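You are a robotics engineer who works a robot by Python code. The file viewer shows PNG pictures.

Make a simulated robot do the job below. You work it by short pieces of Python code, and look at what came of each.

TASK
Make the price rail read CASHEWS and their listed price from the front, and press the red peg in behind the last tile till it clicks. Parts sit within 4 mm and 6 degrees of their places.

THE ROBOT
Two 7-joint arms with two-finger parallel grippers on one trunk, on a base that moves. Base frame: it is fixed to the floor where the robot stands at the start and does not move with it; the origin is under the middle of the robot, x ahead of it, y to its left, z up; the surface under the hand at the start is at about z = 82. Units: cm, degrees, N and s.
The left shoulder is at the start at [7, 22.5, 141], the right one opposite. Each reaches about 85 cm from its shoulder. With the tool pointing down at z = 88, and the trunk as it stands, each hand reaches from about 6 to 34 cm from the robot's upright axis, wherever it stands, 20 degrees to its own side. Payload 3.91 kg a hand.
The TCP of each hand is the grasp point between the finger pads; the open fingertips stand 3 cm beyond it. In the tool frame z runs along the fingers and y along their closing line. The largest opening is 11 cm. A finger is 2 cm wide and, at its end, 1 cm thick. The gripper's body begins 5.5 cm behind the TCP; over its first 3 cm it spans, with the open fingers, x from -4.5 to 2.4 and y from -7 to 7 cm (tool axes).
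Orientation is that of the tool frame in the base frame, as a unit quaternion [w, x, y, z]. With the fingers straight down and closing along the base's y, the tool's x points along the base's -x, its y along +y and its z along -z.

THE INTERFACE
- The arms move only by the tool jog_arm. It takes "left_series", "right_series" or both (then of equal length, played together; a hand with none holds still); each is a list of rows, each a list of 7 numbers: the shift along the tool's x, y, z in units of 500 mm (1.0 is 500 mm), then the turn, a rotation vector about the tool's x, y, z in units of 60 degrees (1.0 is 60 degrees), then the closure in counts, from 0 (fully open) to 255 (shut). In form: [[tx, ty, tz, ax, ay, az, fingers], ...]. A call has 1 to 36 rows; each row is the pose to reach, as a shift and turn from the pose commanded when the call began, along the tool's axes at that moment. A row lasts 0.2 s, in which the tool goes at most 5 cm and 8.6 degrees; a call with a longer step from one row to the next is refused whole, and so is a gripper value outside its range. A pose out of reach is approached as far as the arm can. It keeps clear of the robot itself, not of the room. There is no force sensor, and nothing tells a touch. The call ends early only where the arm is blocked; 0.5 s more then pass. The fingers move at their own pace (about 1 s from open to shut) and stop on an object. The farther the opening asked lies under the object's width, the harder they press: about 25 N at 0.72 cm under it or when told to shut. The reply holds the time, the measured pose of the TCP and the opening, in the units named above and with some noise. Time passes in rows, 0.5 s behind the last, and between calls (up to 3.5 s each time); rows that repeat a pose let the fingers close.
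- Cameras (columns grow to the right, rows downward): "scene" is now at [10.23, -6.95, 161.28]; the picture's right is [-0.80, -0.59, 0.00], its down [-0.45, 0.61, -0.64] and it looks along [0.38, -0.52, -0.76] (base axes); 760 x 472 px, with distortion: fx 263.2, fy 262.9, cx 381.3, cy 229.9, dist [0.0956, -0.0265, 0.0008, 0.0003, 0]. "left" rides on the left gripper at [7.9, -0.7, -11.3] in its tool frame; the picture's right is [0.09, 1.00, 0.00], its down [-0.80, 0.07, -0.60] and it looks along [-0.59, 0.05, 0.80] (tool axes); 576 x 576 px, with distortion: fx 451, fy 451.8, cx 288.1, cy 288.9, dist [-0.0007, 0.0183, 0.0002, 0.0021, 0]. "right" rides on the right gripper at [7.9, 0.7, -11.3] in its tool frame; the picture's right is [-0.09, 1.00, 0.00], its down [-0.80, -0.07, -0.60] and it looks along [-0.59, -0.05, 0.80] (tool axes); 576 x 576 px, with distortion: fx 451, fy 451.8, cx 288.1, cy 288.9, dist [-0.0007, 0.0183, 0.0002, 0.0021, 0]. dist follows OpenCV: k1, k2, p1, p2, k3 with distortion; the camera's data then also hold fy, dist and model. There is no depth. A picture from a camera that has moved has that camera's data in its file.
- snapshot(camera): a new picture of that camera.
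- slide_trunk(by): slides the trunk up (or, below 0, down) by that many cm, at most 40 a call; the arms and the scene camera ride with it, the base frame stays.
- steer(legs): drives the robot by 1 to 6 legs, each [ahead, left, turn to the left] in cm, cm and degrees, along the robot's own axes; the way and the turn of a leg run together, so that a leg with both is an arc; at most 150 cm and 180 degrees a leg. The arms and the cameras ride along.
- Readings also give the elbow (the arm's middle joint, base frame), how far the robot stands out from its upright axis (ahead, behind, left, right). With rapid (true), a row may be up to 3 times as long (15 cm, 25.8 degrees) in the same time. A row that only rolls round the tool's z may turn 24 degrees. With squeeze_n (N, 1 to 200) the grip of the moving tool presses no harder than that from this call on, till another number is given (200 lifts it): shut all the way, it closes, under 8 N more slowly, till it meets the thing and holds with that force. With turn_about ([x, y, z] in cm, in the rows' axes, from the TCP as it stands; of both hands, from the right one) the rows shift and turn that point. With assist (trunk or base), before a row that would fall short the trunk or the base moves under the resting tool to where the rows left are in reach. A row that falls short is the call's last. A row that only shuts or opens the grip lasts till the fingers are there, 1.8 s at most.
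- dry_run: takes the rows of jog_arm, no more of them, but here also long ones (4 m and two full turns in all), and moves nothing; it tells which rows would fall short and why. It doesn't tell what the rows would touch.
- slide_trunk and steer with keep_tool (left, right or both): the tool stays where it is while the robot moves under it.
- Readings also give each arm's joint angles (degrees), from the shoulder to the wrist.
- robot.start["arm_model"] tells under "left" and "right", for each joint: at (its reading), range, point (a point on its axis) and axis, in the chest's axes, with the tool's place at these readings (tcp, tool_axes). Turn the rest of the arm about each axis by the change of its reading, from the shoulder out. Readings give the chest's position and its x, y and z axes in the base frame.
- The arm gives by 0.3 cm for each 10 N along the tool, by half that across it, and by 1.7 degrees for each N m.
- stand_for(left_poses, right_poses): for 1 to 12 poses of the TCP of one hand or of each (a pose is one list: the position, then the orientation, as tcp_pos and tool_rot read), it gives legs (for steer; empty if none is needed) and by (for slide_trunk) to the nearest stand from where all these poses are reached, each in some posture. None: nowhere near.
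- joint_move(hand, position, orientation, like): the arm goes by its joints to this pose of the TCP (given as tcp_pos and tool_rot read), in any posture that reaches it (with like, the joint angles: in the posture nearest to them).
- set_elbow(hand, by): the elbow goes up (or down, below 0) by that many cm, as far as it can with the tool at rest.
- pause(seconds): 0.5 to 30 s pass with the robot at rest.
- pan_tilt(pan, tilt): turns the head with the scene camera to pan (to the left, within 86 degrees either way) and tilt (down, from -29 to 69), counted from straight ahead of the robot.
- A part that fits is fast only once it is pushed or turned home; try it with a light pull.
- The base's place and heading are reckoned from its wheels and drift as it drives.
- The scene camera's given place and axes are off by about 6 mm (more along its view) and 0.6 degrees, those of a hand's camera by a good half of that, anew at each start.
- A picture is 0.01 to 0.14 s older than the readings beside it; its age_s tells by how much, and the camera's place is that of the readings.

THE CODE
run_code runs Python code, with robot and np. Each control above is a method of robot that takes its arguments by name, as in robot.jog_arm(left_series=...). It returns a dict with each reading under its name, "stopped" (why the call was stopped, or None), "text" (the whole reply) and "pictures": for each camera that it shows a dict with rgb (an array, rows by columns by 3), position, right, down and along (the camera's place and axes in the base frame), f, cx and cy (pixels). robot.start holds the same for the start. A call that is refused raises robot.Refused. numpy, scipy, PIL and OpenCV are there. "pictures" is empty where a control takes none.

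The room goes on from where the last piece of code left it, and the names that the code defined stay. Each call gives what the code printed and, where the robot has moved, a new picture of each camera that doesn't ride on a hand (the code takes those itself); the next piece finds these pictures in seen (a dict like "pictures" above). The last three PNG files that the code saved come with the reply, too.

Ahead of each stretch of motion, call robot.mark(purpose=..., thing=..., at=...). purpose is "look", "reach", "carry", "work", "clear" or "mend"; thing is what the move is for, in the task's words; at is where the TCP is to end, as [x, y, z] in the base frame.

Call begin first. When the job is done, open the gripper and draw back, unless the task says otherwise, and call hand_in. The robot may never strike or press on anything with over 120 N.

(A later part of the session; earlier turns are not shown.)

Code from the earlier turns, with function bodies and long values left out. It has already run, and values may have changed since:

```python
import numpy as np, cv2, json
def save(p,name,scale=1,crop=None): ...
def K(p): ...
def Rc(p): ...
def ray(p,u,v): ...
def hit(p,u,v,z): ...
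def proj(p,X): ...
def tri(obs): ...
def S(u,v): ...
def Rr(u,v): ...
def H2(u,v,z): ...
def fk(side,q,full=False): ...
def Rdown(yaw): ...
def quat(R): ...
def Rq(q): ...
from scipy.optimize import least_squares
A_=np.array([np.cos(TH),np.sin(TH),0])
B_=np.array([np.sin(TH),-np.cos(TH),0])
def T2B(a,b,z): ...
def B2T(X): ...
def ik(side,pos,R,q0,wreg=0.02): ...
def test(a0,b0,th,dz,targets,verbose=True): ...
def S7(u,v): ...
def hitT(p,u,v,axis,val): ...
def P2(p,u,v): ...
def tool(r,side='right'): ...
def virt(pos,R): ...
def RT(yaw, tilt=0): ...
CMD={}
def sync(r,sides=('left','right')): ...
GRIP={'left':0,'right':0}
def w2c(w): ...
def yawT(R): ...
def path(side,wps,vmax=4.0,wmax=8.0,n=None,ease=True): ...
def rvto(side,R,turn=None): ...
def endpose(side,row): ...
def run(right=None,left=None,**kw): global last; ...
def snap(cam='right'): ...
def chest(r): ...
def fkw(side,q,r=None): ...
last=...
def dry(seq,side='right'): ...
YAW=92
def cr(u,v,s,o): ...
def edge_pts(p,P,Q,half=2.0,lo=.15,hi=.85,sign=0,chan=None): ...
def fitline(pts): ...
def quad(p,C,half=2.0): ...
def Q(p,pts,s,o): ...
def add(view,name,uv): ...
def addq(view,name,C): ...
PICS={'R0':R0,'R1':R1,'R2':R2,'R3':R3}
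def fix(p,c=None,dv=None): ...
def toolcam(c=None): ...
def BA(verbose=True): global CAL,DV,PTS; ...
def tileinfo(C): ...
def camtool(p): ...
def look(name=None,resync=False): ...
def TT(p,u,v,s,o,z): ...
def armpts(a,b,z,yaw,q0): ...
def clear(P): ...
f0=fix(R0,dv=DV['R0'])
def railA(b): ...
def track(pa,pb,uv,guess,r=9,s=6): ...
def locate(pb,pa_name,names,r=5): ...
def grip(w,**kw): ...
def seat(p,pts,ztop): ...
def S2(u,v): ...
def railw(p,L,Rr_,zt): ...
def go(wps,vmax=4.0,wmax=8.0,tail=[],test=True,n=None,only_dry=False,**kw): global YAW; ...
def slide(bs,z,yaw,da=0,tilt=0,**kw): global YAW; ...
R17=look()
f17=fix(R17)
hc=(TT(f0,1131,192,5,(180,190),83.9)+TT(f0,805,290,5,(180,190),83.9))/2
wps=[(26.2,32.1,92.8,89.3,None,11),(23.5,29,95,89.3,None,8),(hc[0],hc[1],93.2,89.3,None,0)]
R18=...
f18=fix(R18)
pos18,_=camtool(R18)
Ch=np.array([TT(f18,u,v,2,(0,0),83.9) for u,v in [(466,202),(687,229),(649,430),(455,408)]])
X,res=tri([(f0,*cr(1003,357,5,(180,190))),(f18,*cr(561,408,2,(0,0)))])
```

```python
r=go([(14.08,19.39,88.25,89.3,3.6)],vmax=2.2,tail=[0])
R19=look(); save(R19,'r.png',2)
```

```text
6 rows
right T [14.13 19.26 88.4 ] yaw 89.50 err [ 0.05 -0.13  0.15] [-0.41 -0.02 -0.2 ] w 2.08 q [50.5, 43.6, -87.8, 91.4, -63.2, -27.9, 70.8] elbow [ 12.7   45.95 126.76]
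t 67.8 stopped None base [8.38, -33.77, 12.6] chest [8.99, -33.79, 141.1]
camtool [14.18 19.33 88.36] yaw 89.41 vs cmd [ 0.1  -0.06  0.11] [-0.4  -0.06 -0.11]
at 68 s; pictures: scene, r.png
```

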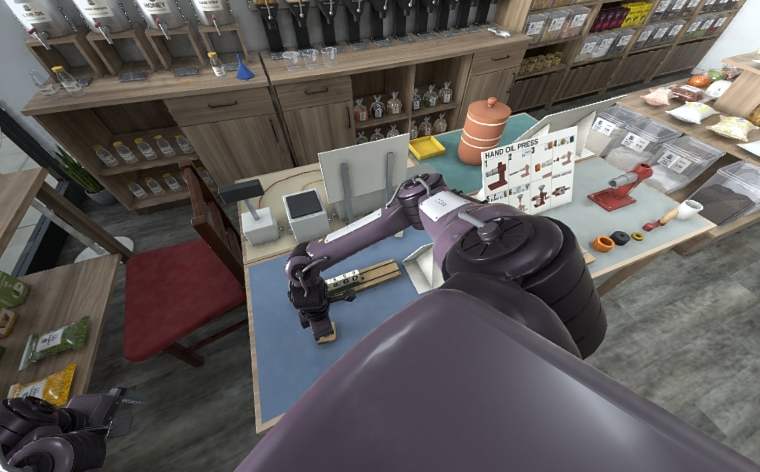

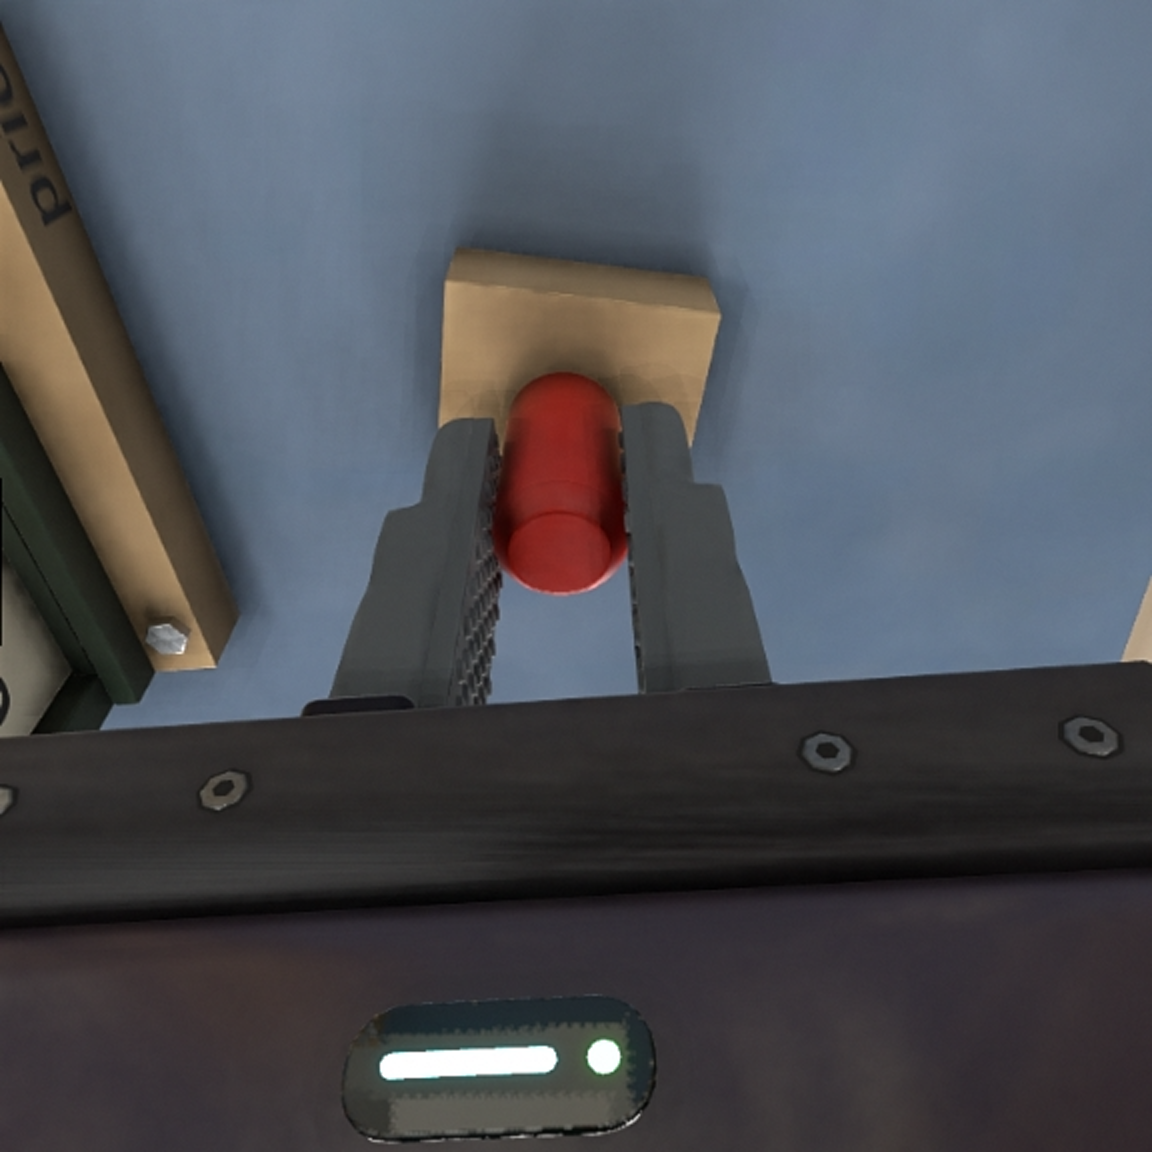

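```python
robot.mark(purpose="carry",thing="red peg",at=T2B(26.13,35.15,88.4).tolist())
r=go([(14.08,19.39,91.2,89.3,None),(15.5,23,93.5,89.3,None),(21.5,34.6,93.5,89.3,None),(26.15,35.35,91.4,89.3,None)],vmax=2.4)
R20=look('R20'); save(R20,'r.png',2); save(R20,'r1.png',10,(220,110,340,260))
```

```text
13 rows
right T [26.19 35.41 91.43] yaw 89.34 err [0.04 0.06 0.03] [-0.07  0.09 -0.04] w 2.07 q [52.7, 64.8, -84.7, 85.5, -59.7, -12.9, 46.9] elbow [ 11.05  55.31 132.28]
t 70.8 stopped None base [8.38, -33.77, 12.6] chest [8.94, -34.05, 141.06]
camtool [26.13 35.34 91.47] yaw 89.50 vs cmd [-0.02 -0.01  0.07] [-0.08  0.04 -0.2 ]
at 71 s; pictures: scene, r.png, r1.png
```

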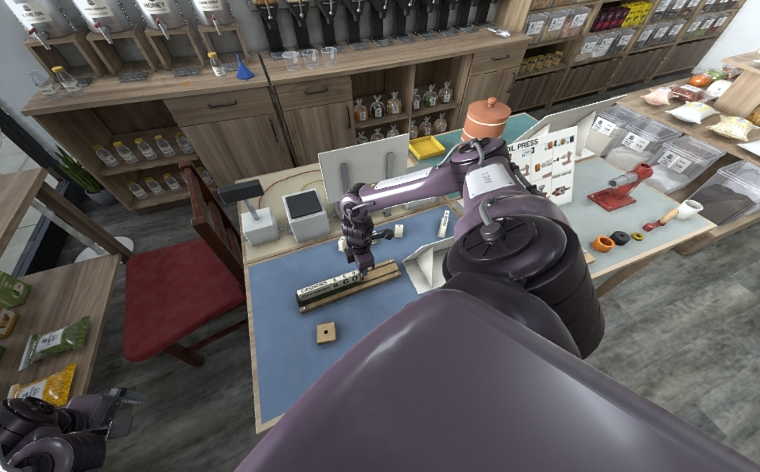

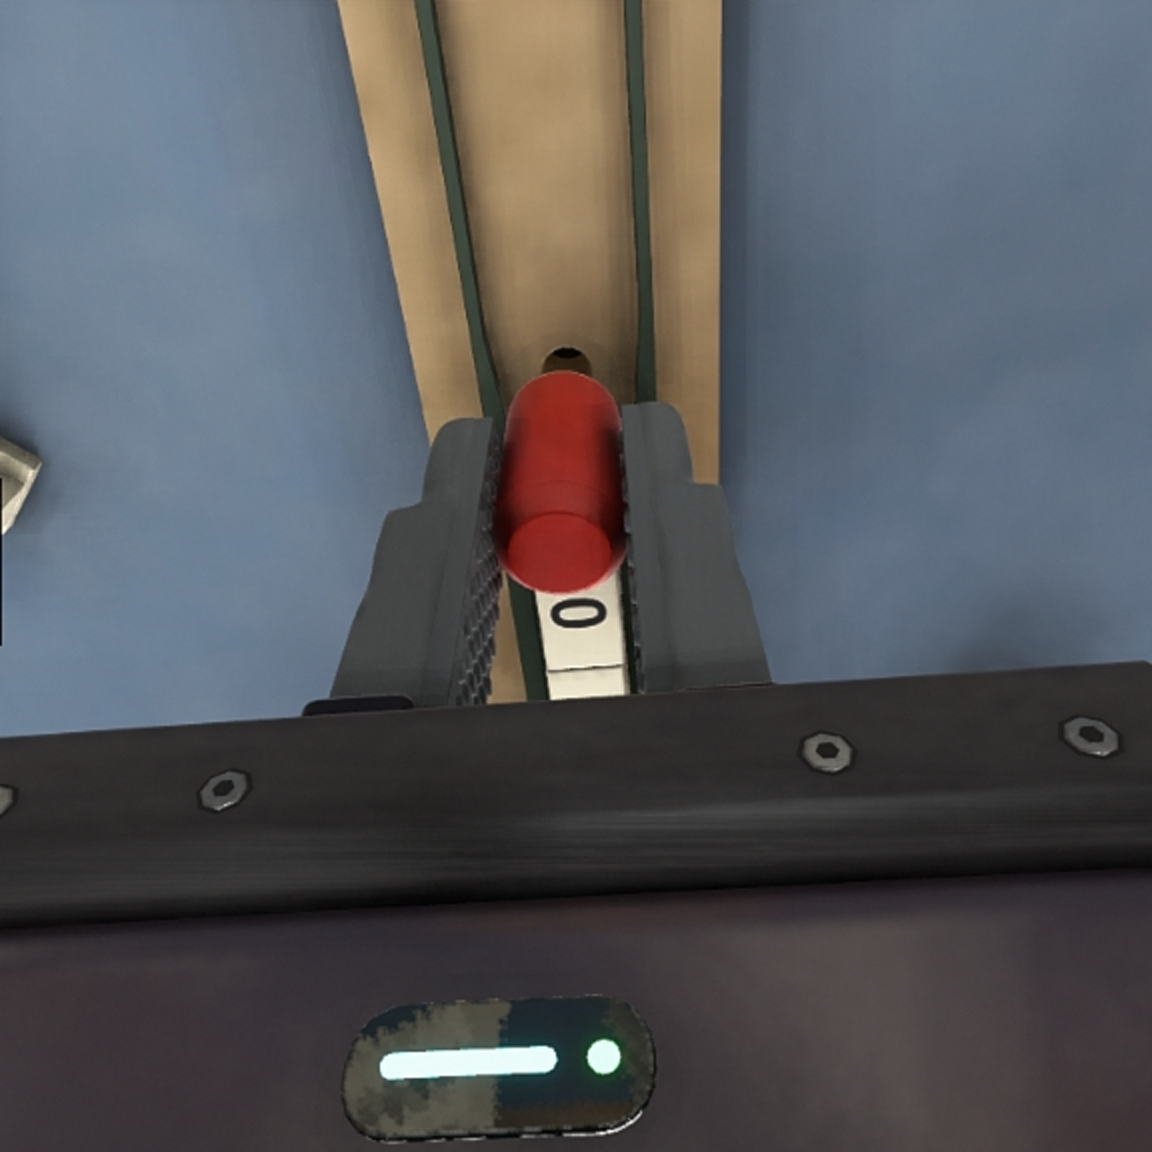

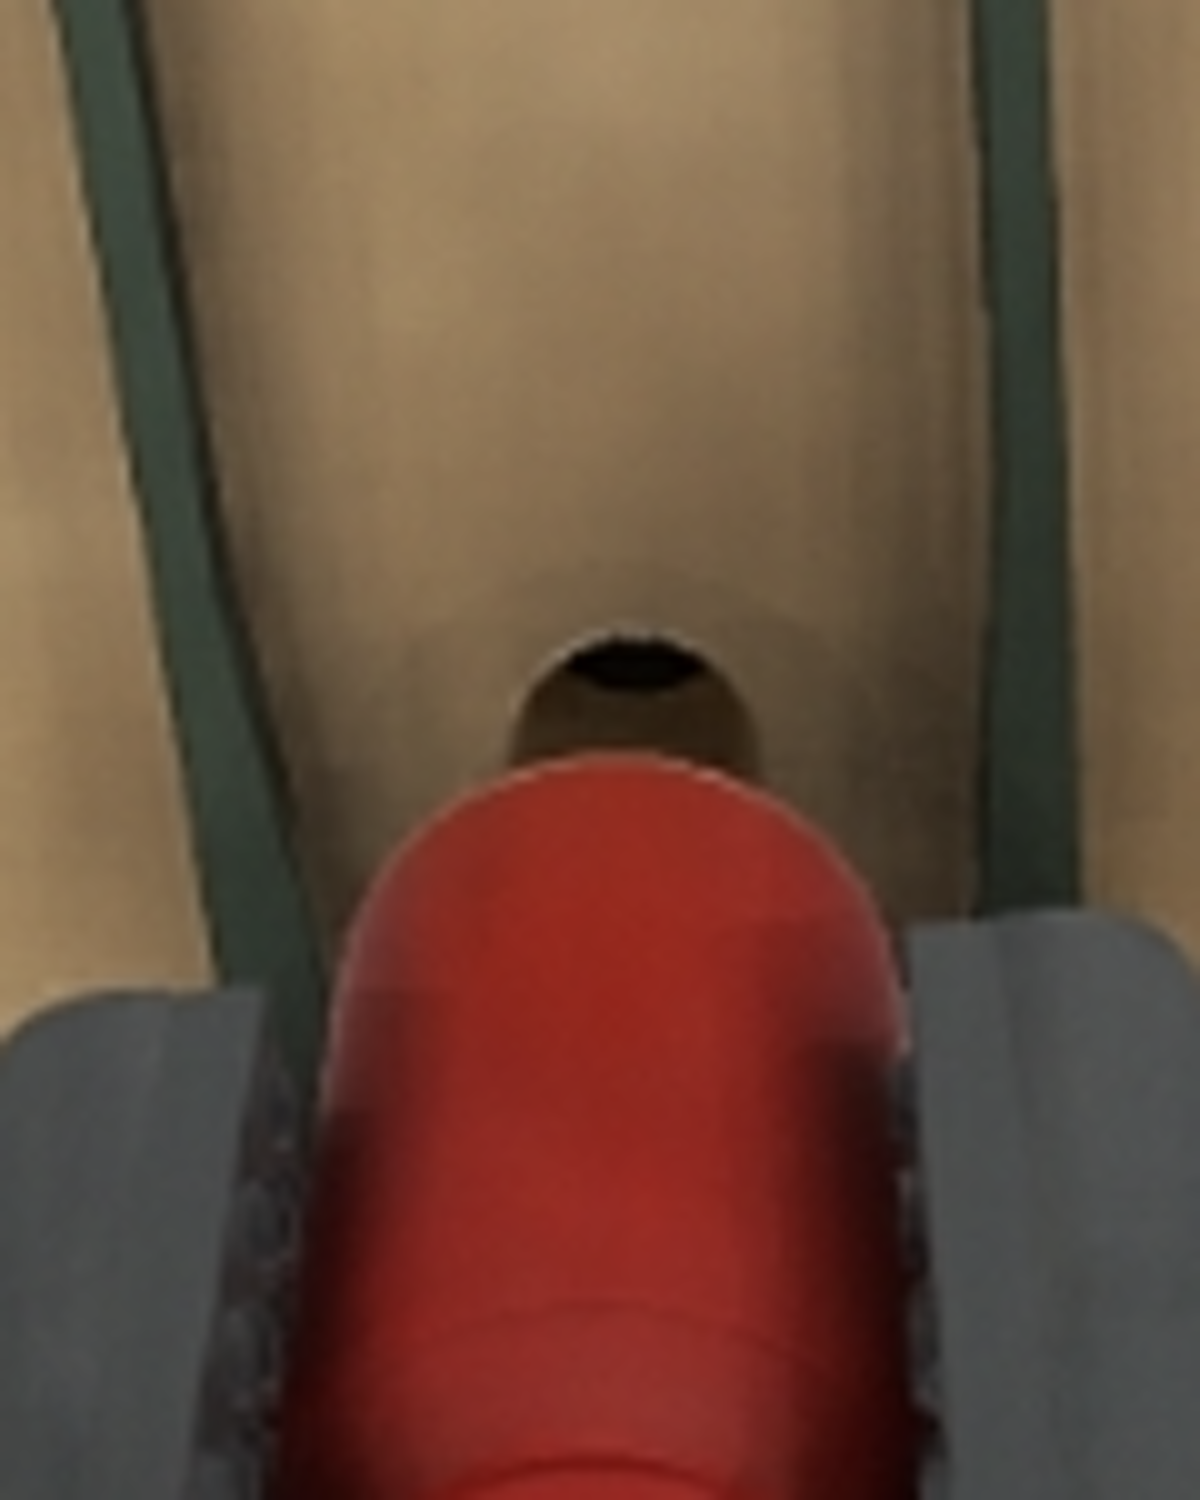

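```python
tc=toolcam()
def circ(p,uvs,z,r=None):
    X=np.array([hit(tc,*uv,z) for uv in uvs])[:,:2]
    f=lambda x: np.linalg.norm(X-x[:2],axis=1)-(x[2] if r is None else r)
    s=least_squares(f,np.r_[X.mean(0)-[.3,0],1.0]); return s.x if r is None else s.x[:2], np.abs(s.fun).max().round(3)
o=(220,110)
hp=[cr(u,v,10,o) for u,v in [(508,760),(520,705),(560,660),(630,634),(700,650),(745,700),(760,755)]]
for z in (7.35,7.45,7.55): print('hole',z,circ(R20,hp,z),circ(R20,hp,z,0.55))
bp=[cr(u,v,10,o) for u,v in [(335,1000),(375,875),(450,800),(540,760),(620,750),(710,768),(800,825),(870,915),(903,1010)]]
for z in (4.1,4.25,4.4): print('head bottom',z,circ(R20,bp,z),circ(R20,bp,z,1.08))
for z in (0,0.1): print('top',hit(tc,*cr(559.5,552,2,(0,0)),z))
a=hit(tc,*cr(446,279,2,(0,0)),4.42);b=hit(tc,*cr(720,316,2,(0,0)),4.42);d=b-a;print('holder edge',np.linalg.norm(d),'centre',(a+b)/2+np.array([-d[1],d[0],0])/2)
railw(R20,((339,0),(424,400)),((722,0),(719,400)),7.45)
pos,R=camtool(R20); print('tool z axis in T',R[:,2]@np.array([A_,B_,[0,0,1]]).T*57.3, tool(last)[1][:,2]@np.array([A_,B_,[0,0,1]]).T*57.3)
save(R20,'r1.png',10,(235,230,330,310))
s20=seen['scene']; save(s20,'sc.png',12,(330,240,400,300))
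```

```text
hole 7.35 (array([-0.12,  0.04,  0.56]), np.float64(0.009)) (array([-0.11,  0.04]), np.float64(0.012))
hole 7.45 (array([-0.16,  0.04,  0.56]), np.float64(0.009)) (array([-0.15,  0.04]), np.float64(0.015))
hole 7.55 (array([-0.21,  0.03,  0.56]), np.float64(0.009)) (array([-0.19,  0.03]), np.float64(0.018))
head bottom 4.1 (array([0.25, 0.03, 1.07]), np.float64(0.025)) (array([0.24, 0.03]), np.float64(0.025))
head bottom 4.25 (array([0.18, 0.02, 1.08]), np.float64(0.025)) (array([0.18, 0.02]), np.float64(0.026))
head bottom 4.4 (array([0.1 , 0.01, 1.09]), np.float64(0.026)) (array([0.11, 0.01]), np.float64(0.035))
top [ 0.15  0.02 -0.  ]
top [0.08 0.01 0.1 ]
holder edge 4.9186413725168645 centre [0.11 0.09 4.42]
edges [[-3.331, 0.249], [3.423, 0.175]] width 6.754 centre 0.046
tool z axis in T [ -0.08   0.04 -57.3 ] [ -0.07   0.09 -57.3 ]
at 71 s; pictures: r1.png, sc.png
```

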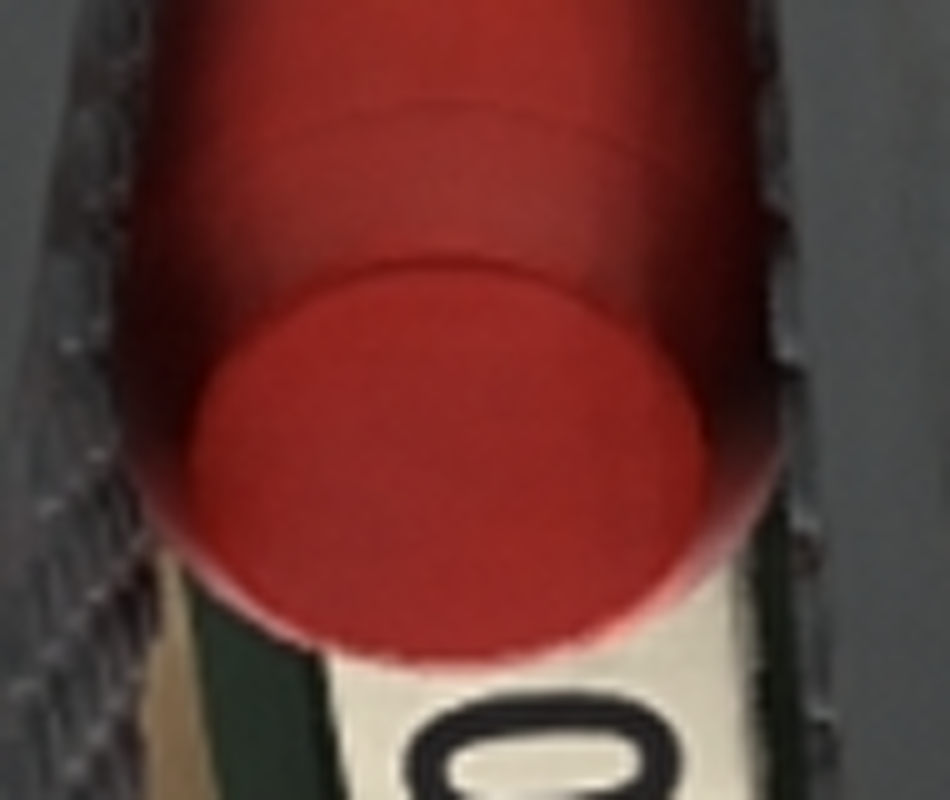

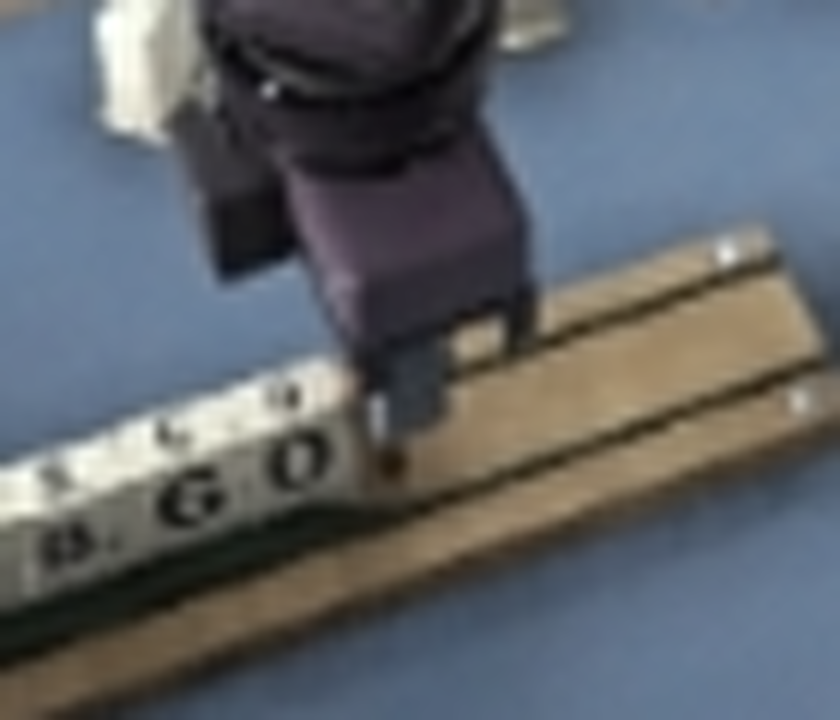

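```python
def vrows(pts,yaw=89.3):
    p0,R0_=CMD['right']; rv=rvto('right',RT(yaw),0)
    return [[float(x) for x in (*(R0_.T@(T2B(*p)-p0)/50),*(rv/60),GRIP['right'])] for p in pts]
PA,PB=26.13,35.06
robot.mark(purpose="work",thing="red peg, pressed into the hole behind the last tile",at=T2B(PA,PB,88.4).tolist())
r=run(right=vrows([(PA,PB+0.06,91.15),(PA,PB,90.8),(PA,PB,90.4),(PA,PB,90.0),(PA,PB,89.6),(PA,PB,89.3)]))
R21=look(); save(R21,'r.png',2)
railw(R21,((326,0),(415,400)),((730,0),(725,400)),5.4)
print('top',hit(tc,*cr(559.5,552,2,(0,0)),0.05), track(R20,R21,cr(559.5,552,2,(0,0)),cr(559.5,552,2,(0,0)),r=24,s=5))
```

```text
right T [26.22 35.18 89.62] yaw 89.34 err [0.09 0.12 0.32] [-0.07  0.09 -0.04] w 2.07 q [51.2, 62.5, -85.3, 82.4, -57.4, -13.0, 45.8] elbow [ 10.99  54.46 131.46]
t 72.2 stopped None base [8.38, -33.77, 12.7] chest [8.93, -34.04, 141.07]
camtool [26.09 35.13 89.61] yaw 89.53 vs cmd [-0.04  0.07  0.31] [ 0.05  0.08 -0.23]
edges [[-2.984, -0.162], [3.378, 0.115]] width 6.363 centre 0.197
top [0.11 0.02 0.05] (array([274.5 , 280.75]), 0.5780548453330994)
at 72 s; pictures: scene, r.png
```

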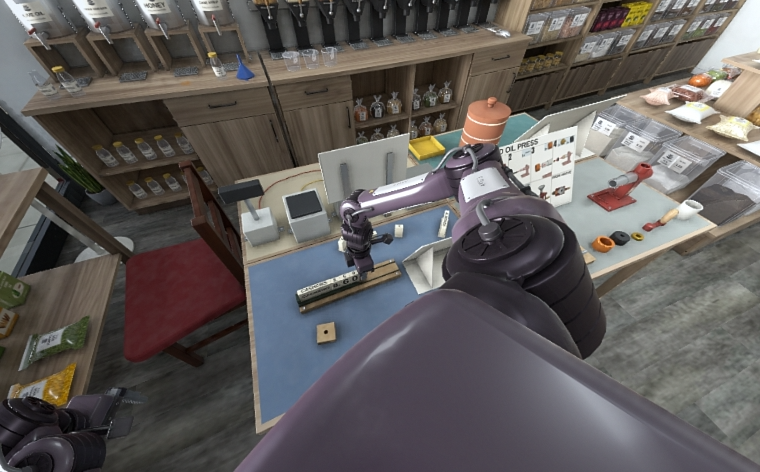

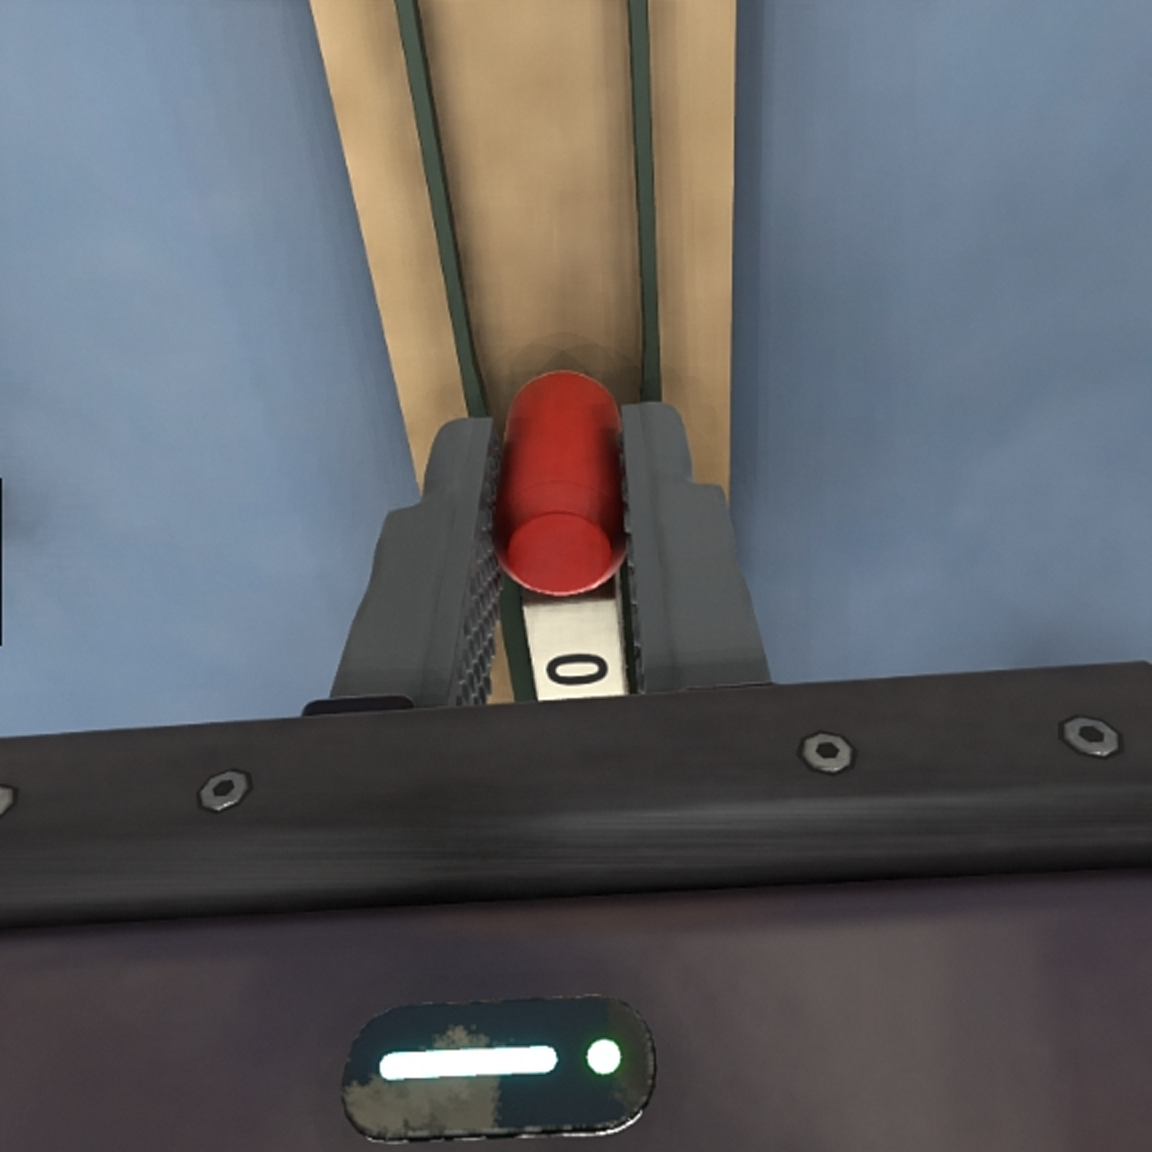

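```python
railw(R21,((309,0),(400,400)),((737,0),(731,400)),5.6)
def glyph(p,u,v,ru=20,rv=13):
    g=p['rgb'].astype(float).mean(2); u0,v0=int(round(u)),int(round(v)); sub=g[v0-rv:v0+rv+1,u0-ru:u0+ru+1]
    bg=np.percentile(sub,80); w=np.clip(bg*0.7-sub,0,None)
    n,lab=cv2.connectedComponents((w>0).astype(np.uint8)); 
    best=max(range(1,n),key=lambda k:(lab==k).sum()*(1 if not((lab==k)[[0,-1]].any() or (lab==k)[:,[0,-1]].any()) else 0.01))
    yy,xx=np.nonzero(lab==best); return np.array([(xx.min()+xx.max())/2+u0-ru,(yy.min()+yy.max())/2+v0-rv]),np.array([xx.mean()+u0-ru,yy.mean()+v0-rv])
g20=glyph(R20,289,306);g21=glyph(R21,288,334);g17=glyph(R17,279,276,21,15);print(g20,g21,g17)
x20=hit(tc,*g20[1],7.47-5.12);x21=hit(tc,*g21[1],5.61-5.12);print(x20,x21)
print('hole now in tool',np.array([-0.17,0.04])+(x21-x20)[:2])
X=hit(f17,*g17[1],89.14);print('R17 glyph to hole',B2T(X)-TT(f17,555,315,2,(0,0),84.0),'R20',x20[:2]-np.array([-0.17,0.04]))
def redmask(p):
    a=p['rgb'].astype(float); return (a[...,0]>1.9*a[...,1])&(a[...,0]>40)
for n,p in (('19',R19),('20',R20),('21',R21)):
    a=p['rgb'].astype(float); col=(a[...,0]/(a[...,1]+5))[:,277:286].mean(1)
    i=np.nonzero(col[170:320]>2.0)[0]+170; print(n,i.min(),i.max(),col[i.min()-2:i.min()+2],col[i.max()-1:i.max()+3])
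save(R21,'r1.png',8,(220,150,340,360))
s21=seen['scene']; save(s21,'sc.png',12,(330,240,400,300))
```

```text
edges [[-3.343, 0.262], [3.417, 0.15]] width 6.759 centre 0.037
(array([288.5, 306. ]), array([288.77, 305.91])) (array([288. , 334.5]), array([288.04, 334.13])) (array([279. , 275.5]), array([278.9 , 275.52]))
[-2.96  0.03  2.35] [-2.74  0.01  0.49]
hole now in tool [0.05 0.03]
R17 glyph to hole [ 0.06 -2.79  5.14] R20 [-2.79 -0.01]
19 186 295 [1.22 1.39 2.03 2.79] [2.74 2.39 1.52 1.23]
20 187 295 [1.58 1.98 2.67 2.88] [3.03 2.62 1.59 1.22]
21 186 295 [1.32 1.5  2.02 2.76] [3.   2.58 1.63 1.61]
at 72 s; pictures: r1.png, sc.png
```

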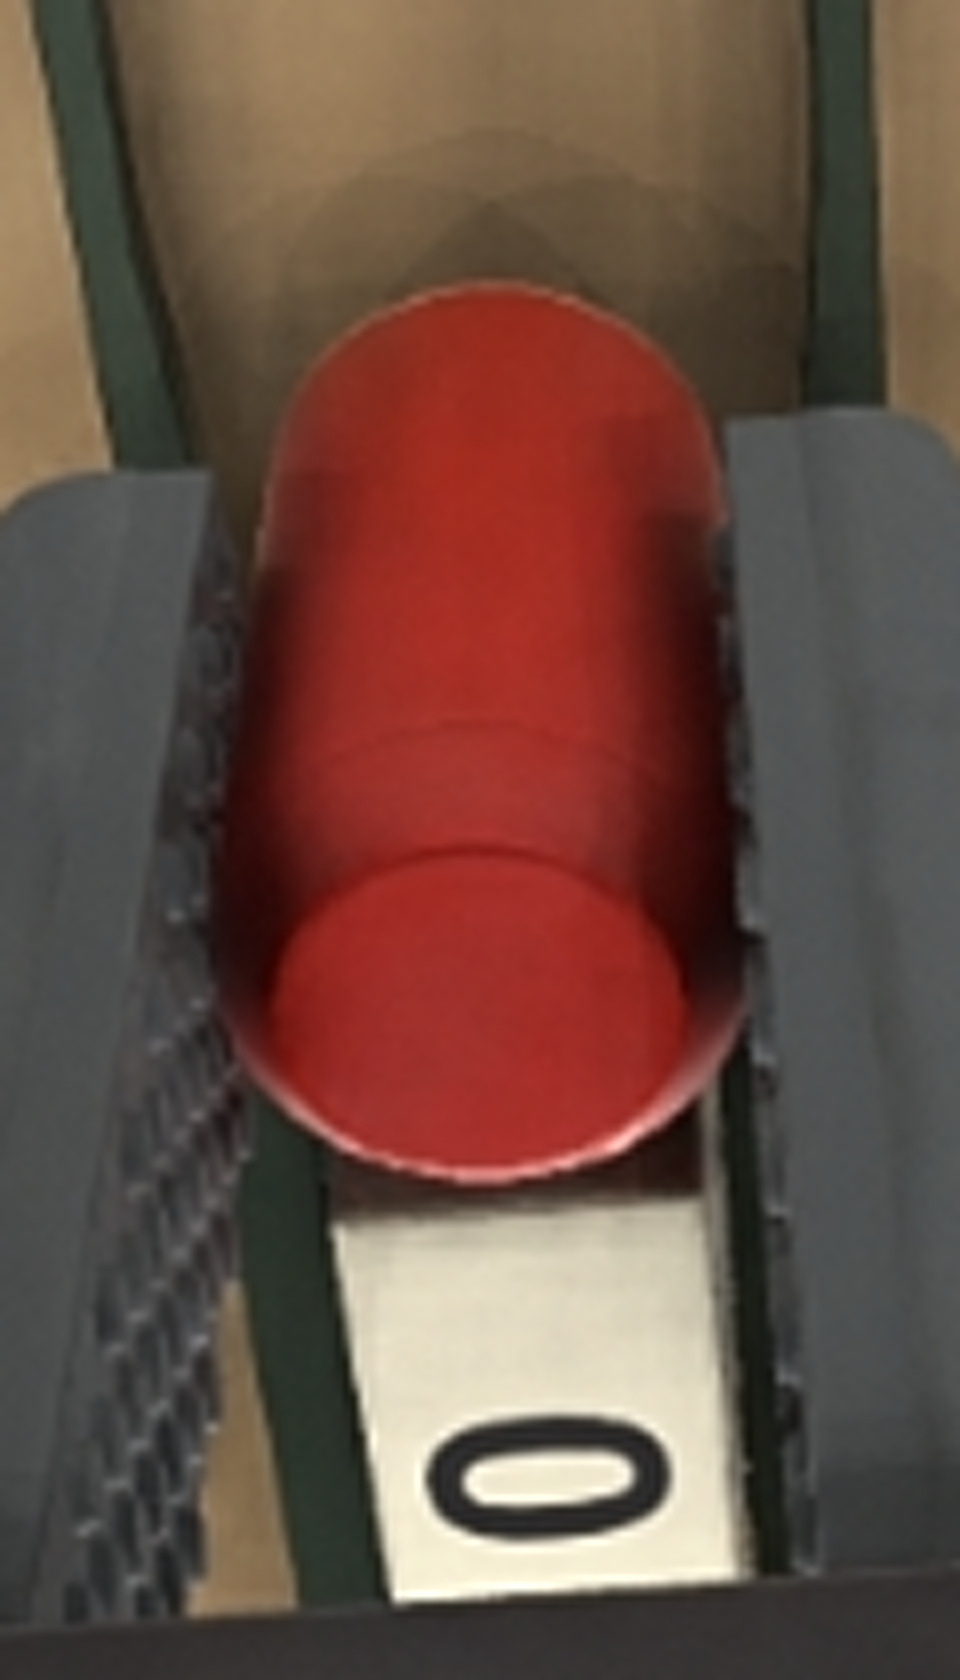

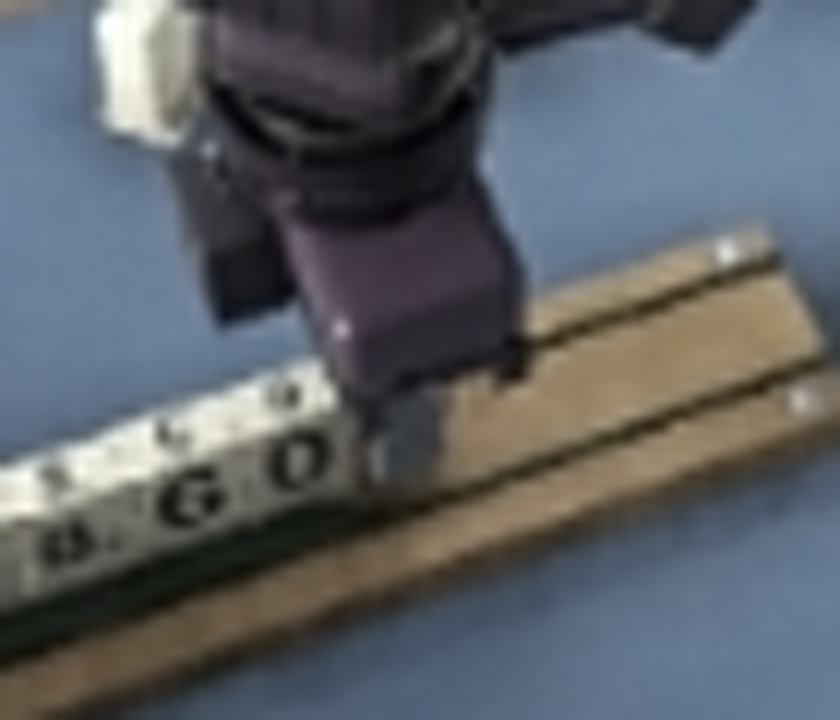

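```python
PB=34.99
r=run(right=vrows([(PA,PB,89.25),(PA,PB,89.0),(PA,PB,88.7)]))
R22=look(); save(R22,'r.png',2)
def pegcol(p):
    a=p['rgb'].astype(float); col=(a[...,0]/(a[...,1]+5))[:,277:286].mean(1)
    i=np.nonzero(col[160:330]>2.0)[0]+160; print('peg rows',i.min(),i.max())
def railauto(p,zt):
    tc=toolcam(); L=proj(tc,[[6.3,-3.34,zt],[1.5,-3.35,zt]]);Rr_=proj(tc,[[6.3,3.42,zt],[1.5,3.41,zt]])
    railw(p,[tuple(2*x+.5) for x in L],[tuple(2*x+.5) for x in Rr_],zt)
pegcol(R22); railauto(R22,camtool(R22)[0][2]-84.0)
```

```text
right T [26.22 35.05 89.07] yaw 89.27 err [0.09 0.06 0.37] [0.3  0.36 0.03] w 2.07 q [50.8, 61.9, -85.5, 81.7, -56.9, -13.4, 45.7] elbow [ 11.23  54.06 130.94]
t 73.1 stopped None base [8.38, -33.77, 12.6] chest [8.92, -34.09, 141.06]
camtool [26.12 34.99 89.13] yaw 89.27 vs cmd [-0.01 -0.    0.43] [0.24 0.37 0.03]
peg rows 186 295
edges [[-3.354, 0.226], [3.412, 0.023]] width 6.766 centre 0.029
at 73 s; pictures: scene, r.png
```

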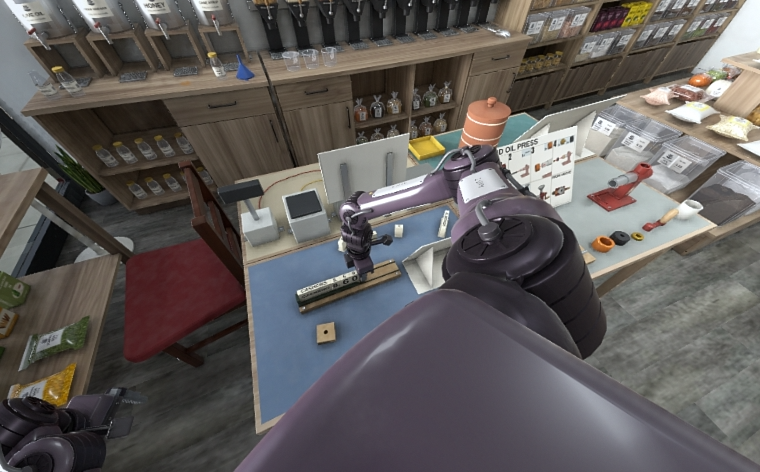

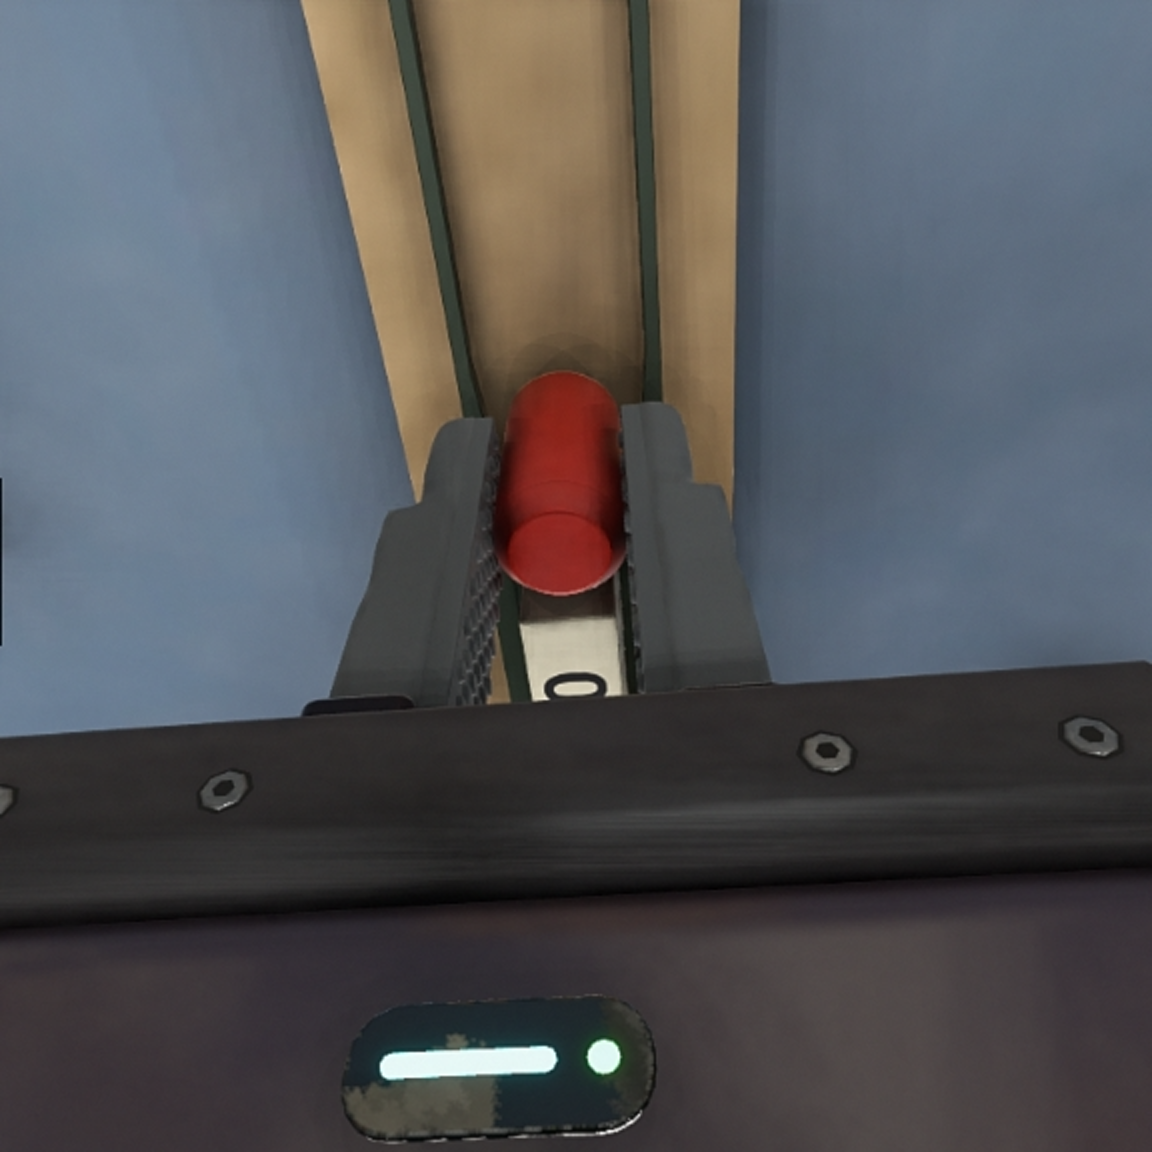

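```python
PB=35.03
r=run(right=vrows([(PA,PB,88.4),(PA,PB,88.1),(PA,PB,87.8),(PA,PB,87.55)]))
R23=look(); save(R23,'r.png',2)
pegcol(R23); railauto(R23,camtool(R23)[0][2]-84.0)
```

```text
right T [26.16 35.01 88.28] yaw 89.43 err [ 0.03 -0.02  0.73] [ 0.14  0.39 -0.13] w 2.07 q [50.3, 60.6, -85.6, 79.5, -56.2, -12.9, 44.8] elbow [ 11.18  53.84 130.97]
t 74.3 stopped None base [8.37, -33.77, 12.6] chest [8.53, -33.73, 141.21]
camtool [26.06 35.08 88.37] yaw 89.49 vs cmd [-0.07  0.05  0.82] [ 0.06  0.38 -0.19]
peg rows 186 295
edges [[-3.328, 0.266], [3.403, 0.068]] width 6.732 centre 0.038
at 74 s; pictures: scene, r.png
```

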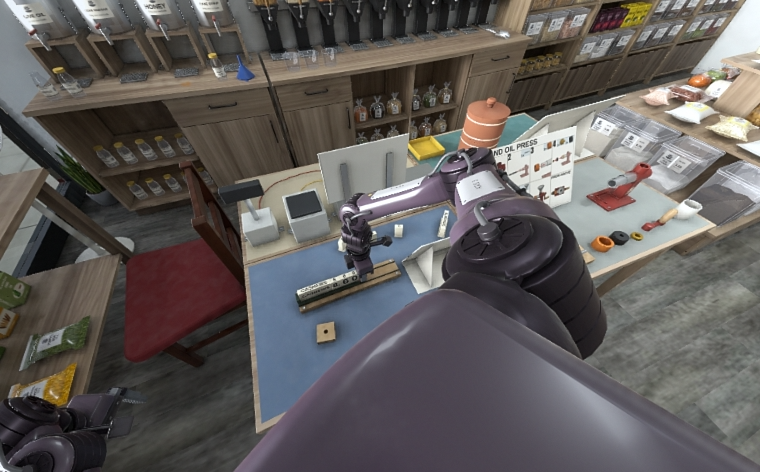

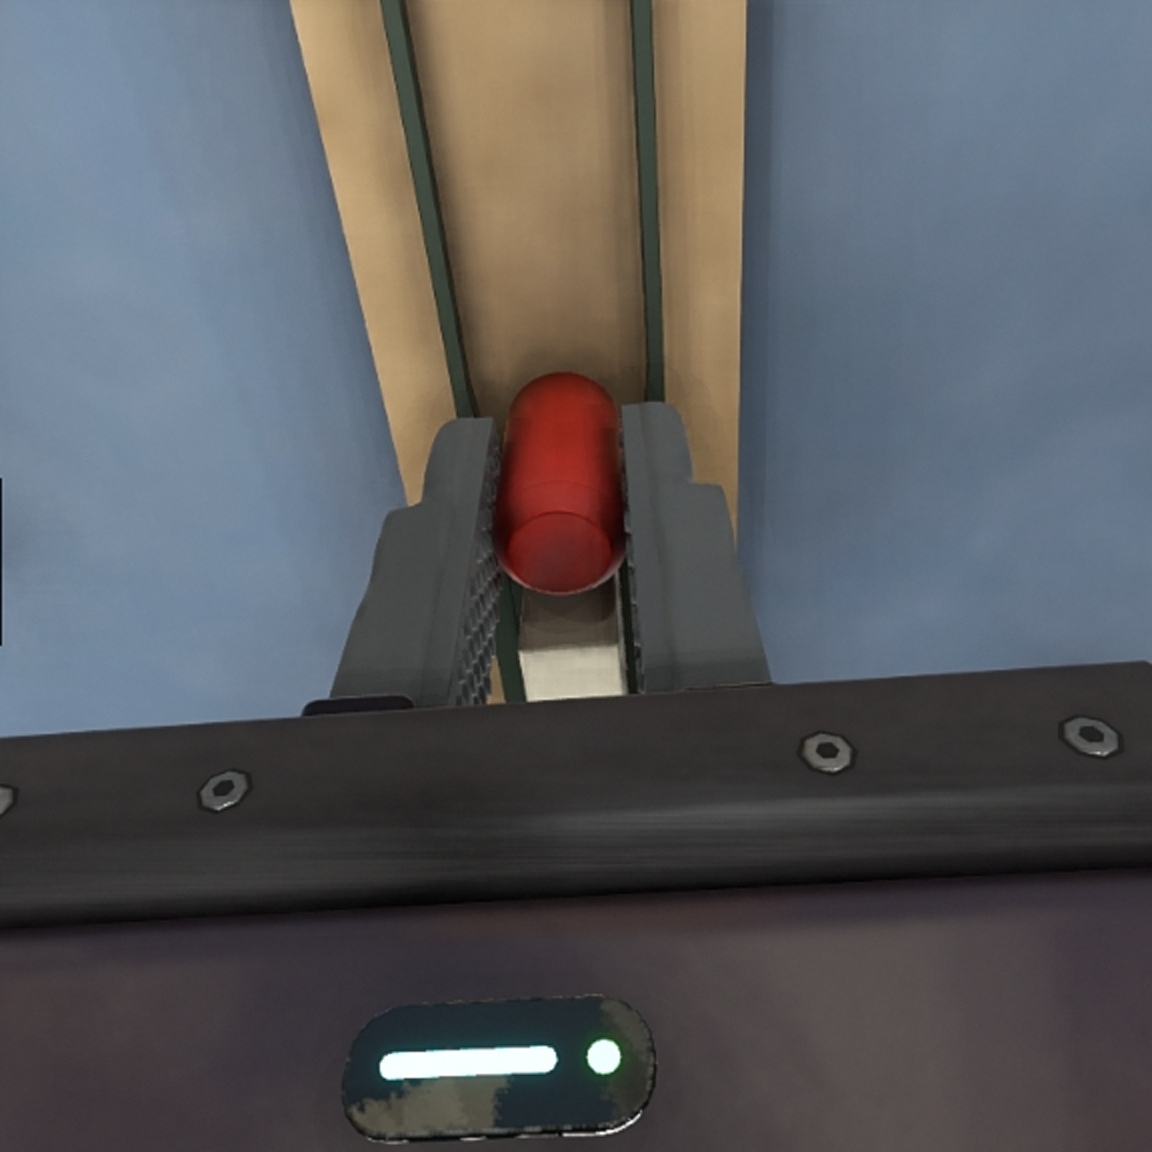

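```python
def tileedge(p,v0):
    pts=edge_pts(p,(266,v0),(304,v0-2),half=6,sign=1); print('tile edge row %.2f'%pts[:,1].mean()); return pts[:,1].mean()
tileedge(R22,309);tileedge(R23,324)
r=run(right=vrows([(PA,PB,87.3),(PA,PB,87.05)]))
R24=look(); save(R24,'r.png',2)
pegcol(R24); railauto(R24,4.45); railauto(R23,4.45); tileedge(R24,325)
```

```text
tile edge row 309.68
tile edge row 323.96
right T [26.17 34.98 88.26] yaw 89.34 err [ 0.04 -0.05  1.21] [-0.02  0.41 -0.04] w 2.1 q [50.3, 60.2, -85.6, 78.8, -56.3, -12.8, 44.6] elbow [ 11.27  53.75 130.65]
t 74.9 stopped None base [8.37, -33.77, 12.6] chest [8.36, -33.77, 141.2]
camtool [26.07 35.04 88.35] yaw 89.47 vs cmd [-0.06  0.01  1.3 ] [ 0.08  0.44 -0.17]
peg rows 186 295
edges [[-3.35, 0.267], [3.423, 0.018]] width 6.772 centre 0.037
edges [[-3.351, 0.267], [3.416, 0.067]] width 6.767 centre 0.033
tile edge row 323.80
at 75 s; pictures: scene, r.png
```

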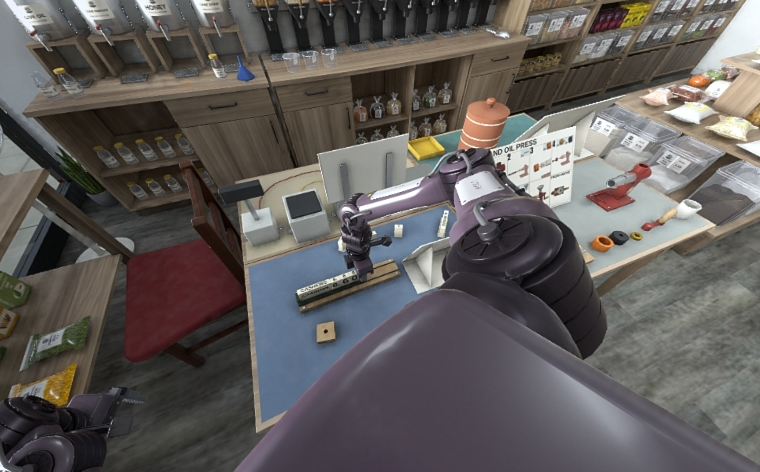

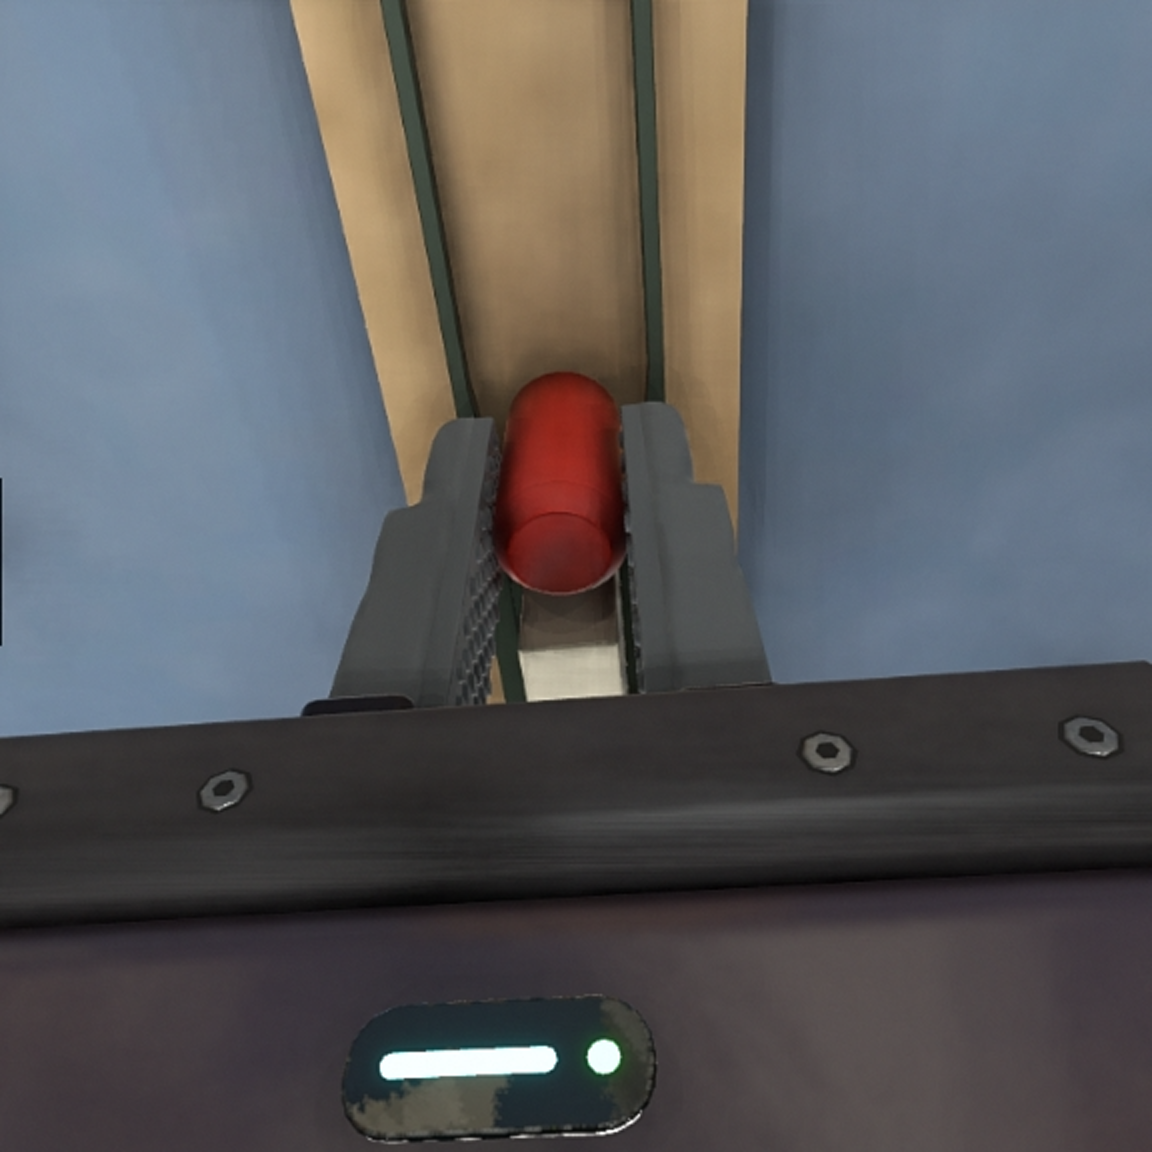

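```python
robot.mark(purpose="work",thing="red peg, light pull to check the click",at=T2B(PA,PB,88.7).tolist())
r=run(right=vrows([(PA,PB,87.7),(PA,PB,88.3),(PA,PB,88.72)]))
R25=look(); save(R25,'r.png',2)
pegcol(R25); railauto(R25,4.45); tileedge(R25,321)
```

```text
right T [26.19 34.97 88.26] yaw 89.43 err [ 0.06 -0.06 -0.46] [-0.11  0.35 -0.13] w 2.08 q [50.1, 61.2, -85.3, 80.6, -56.4, -13.2, 45.2] elbow [ 11.4   53.56 130.99]
t 75.7 stopped None base [8.39, -33.77, 12.7] chest [9.17, -34.0, 141.12]
camtool [26.19 35.1  88.41] yaw 89.44 vs cmd [ 0.06  0.07 -0.31] [-0.03  0.36 -0.14]
peg rows 186 296
edges [[-3.35, 0.314], [3.433, 0.101]] width 6.783 centre 0.041
tile edge row 323.55
at 76 s; pictures: scene, r.png
```

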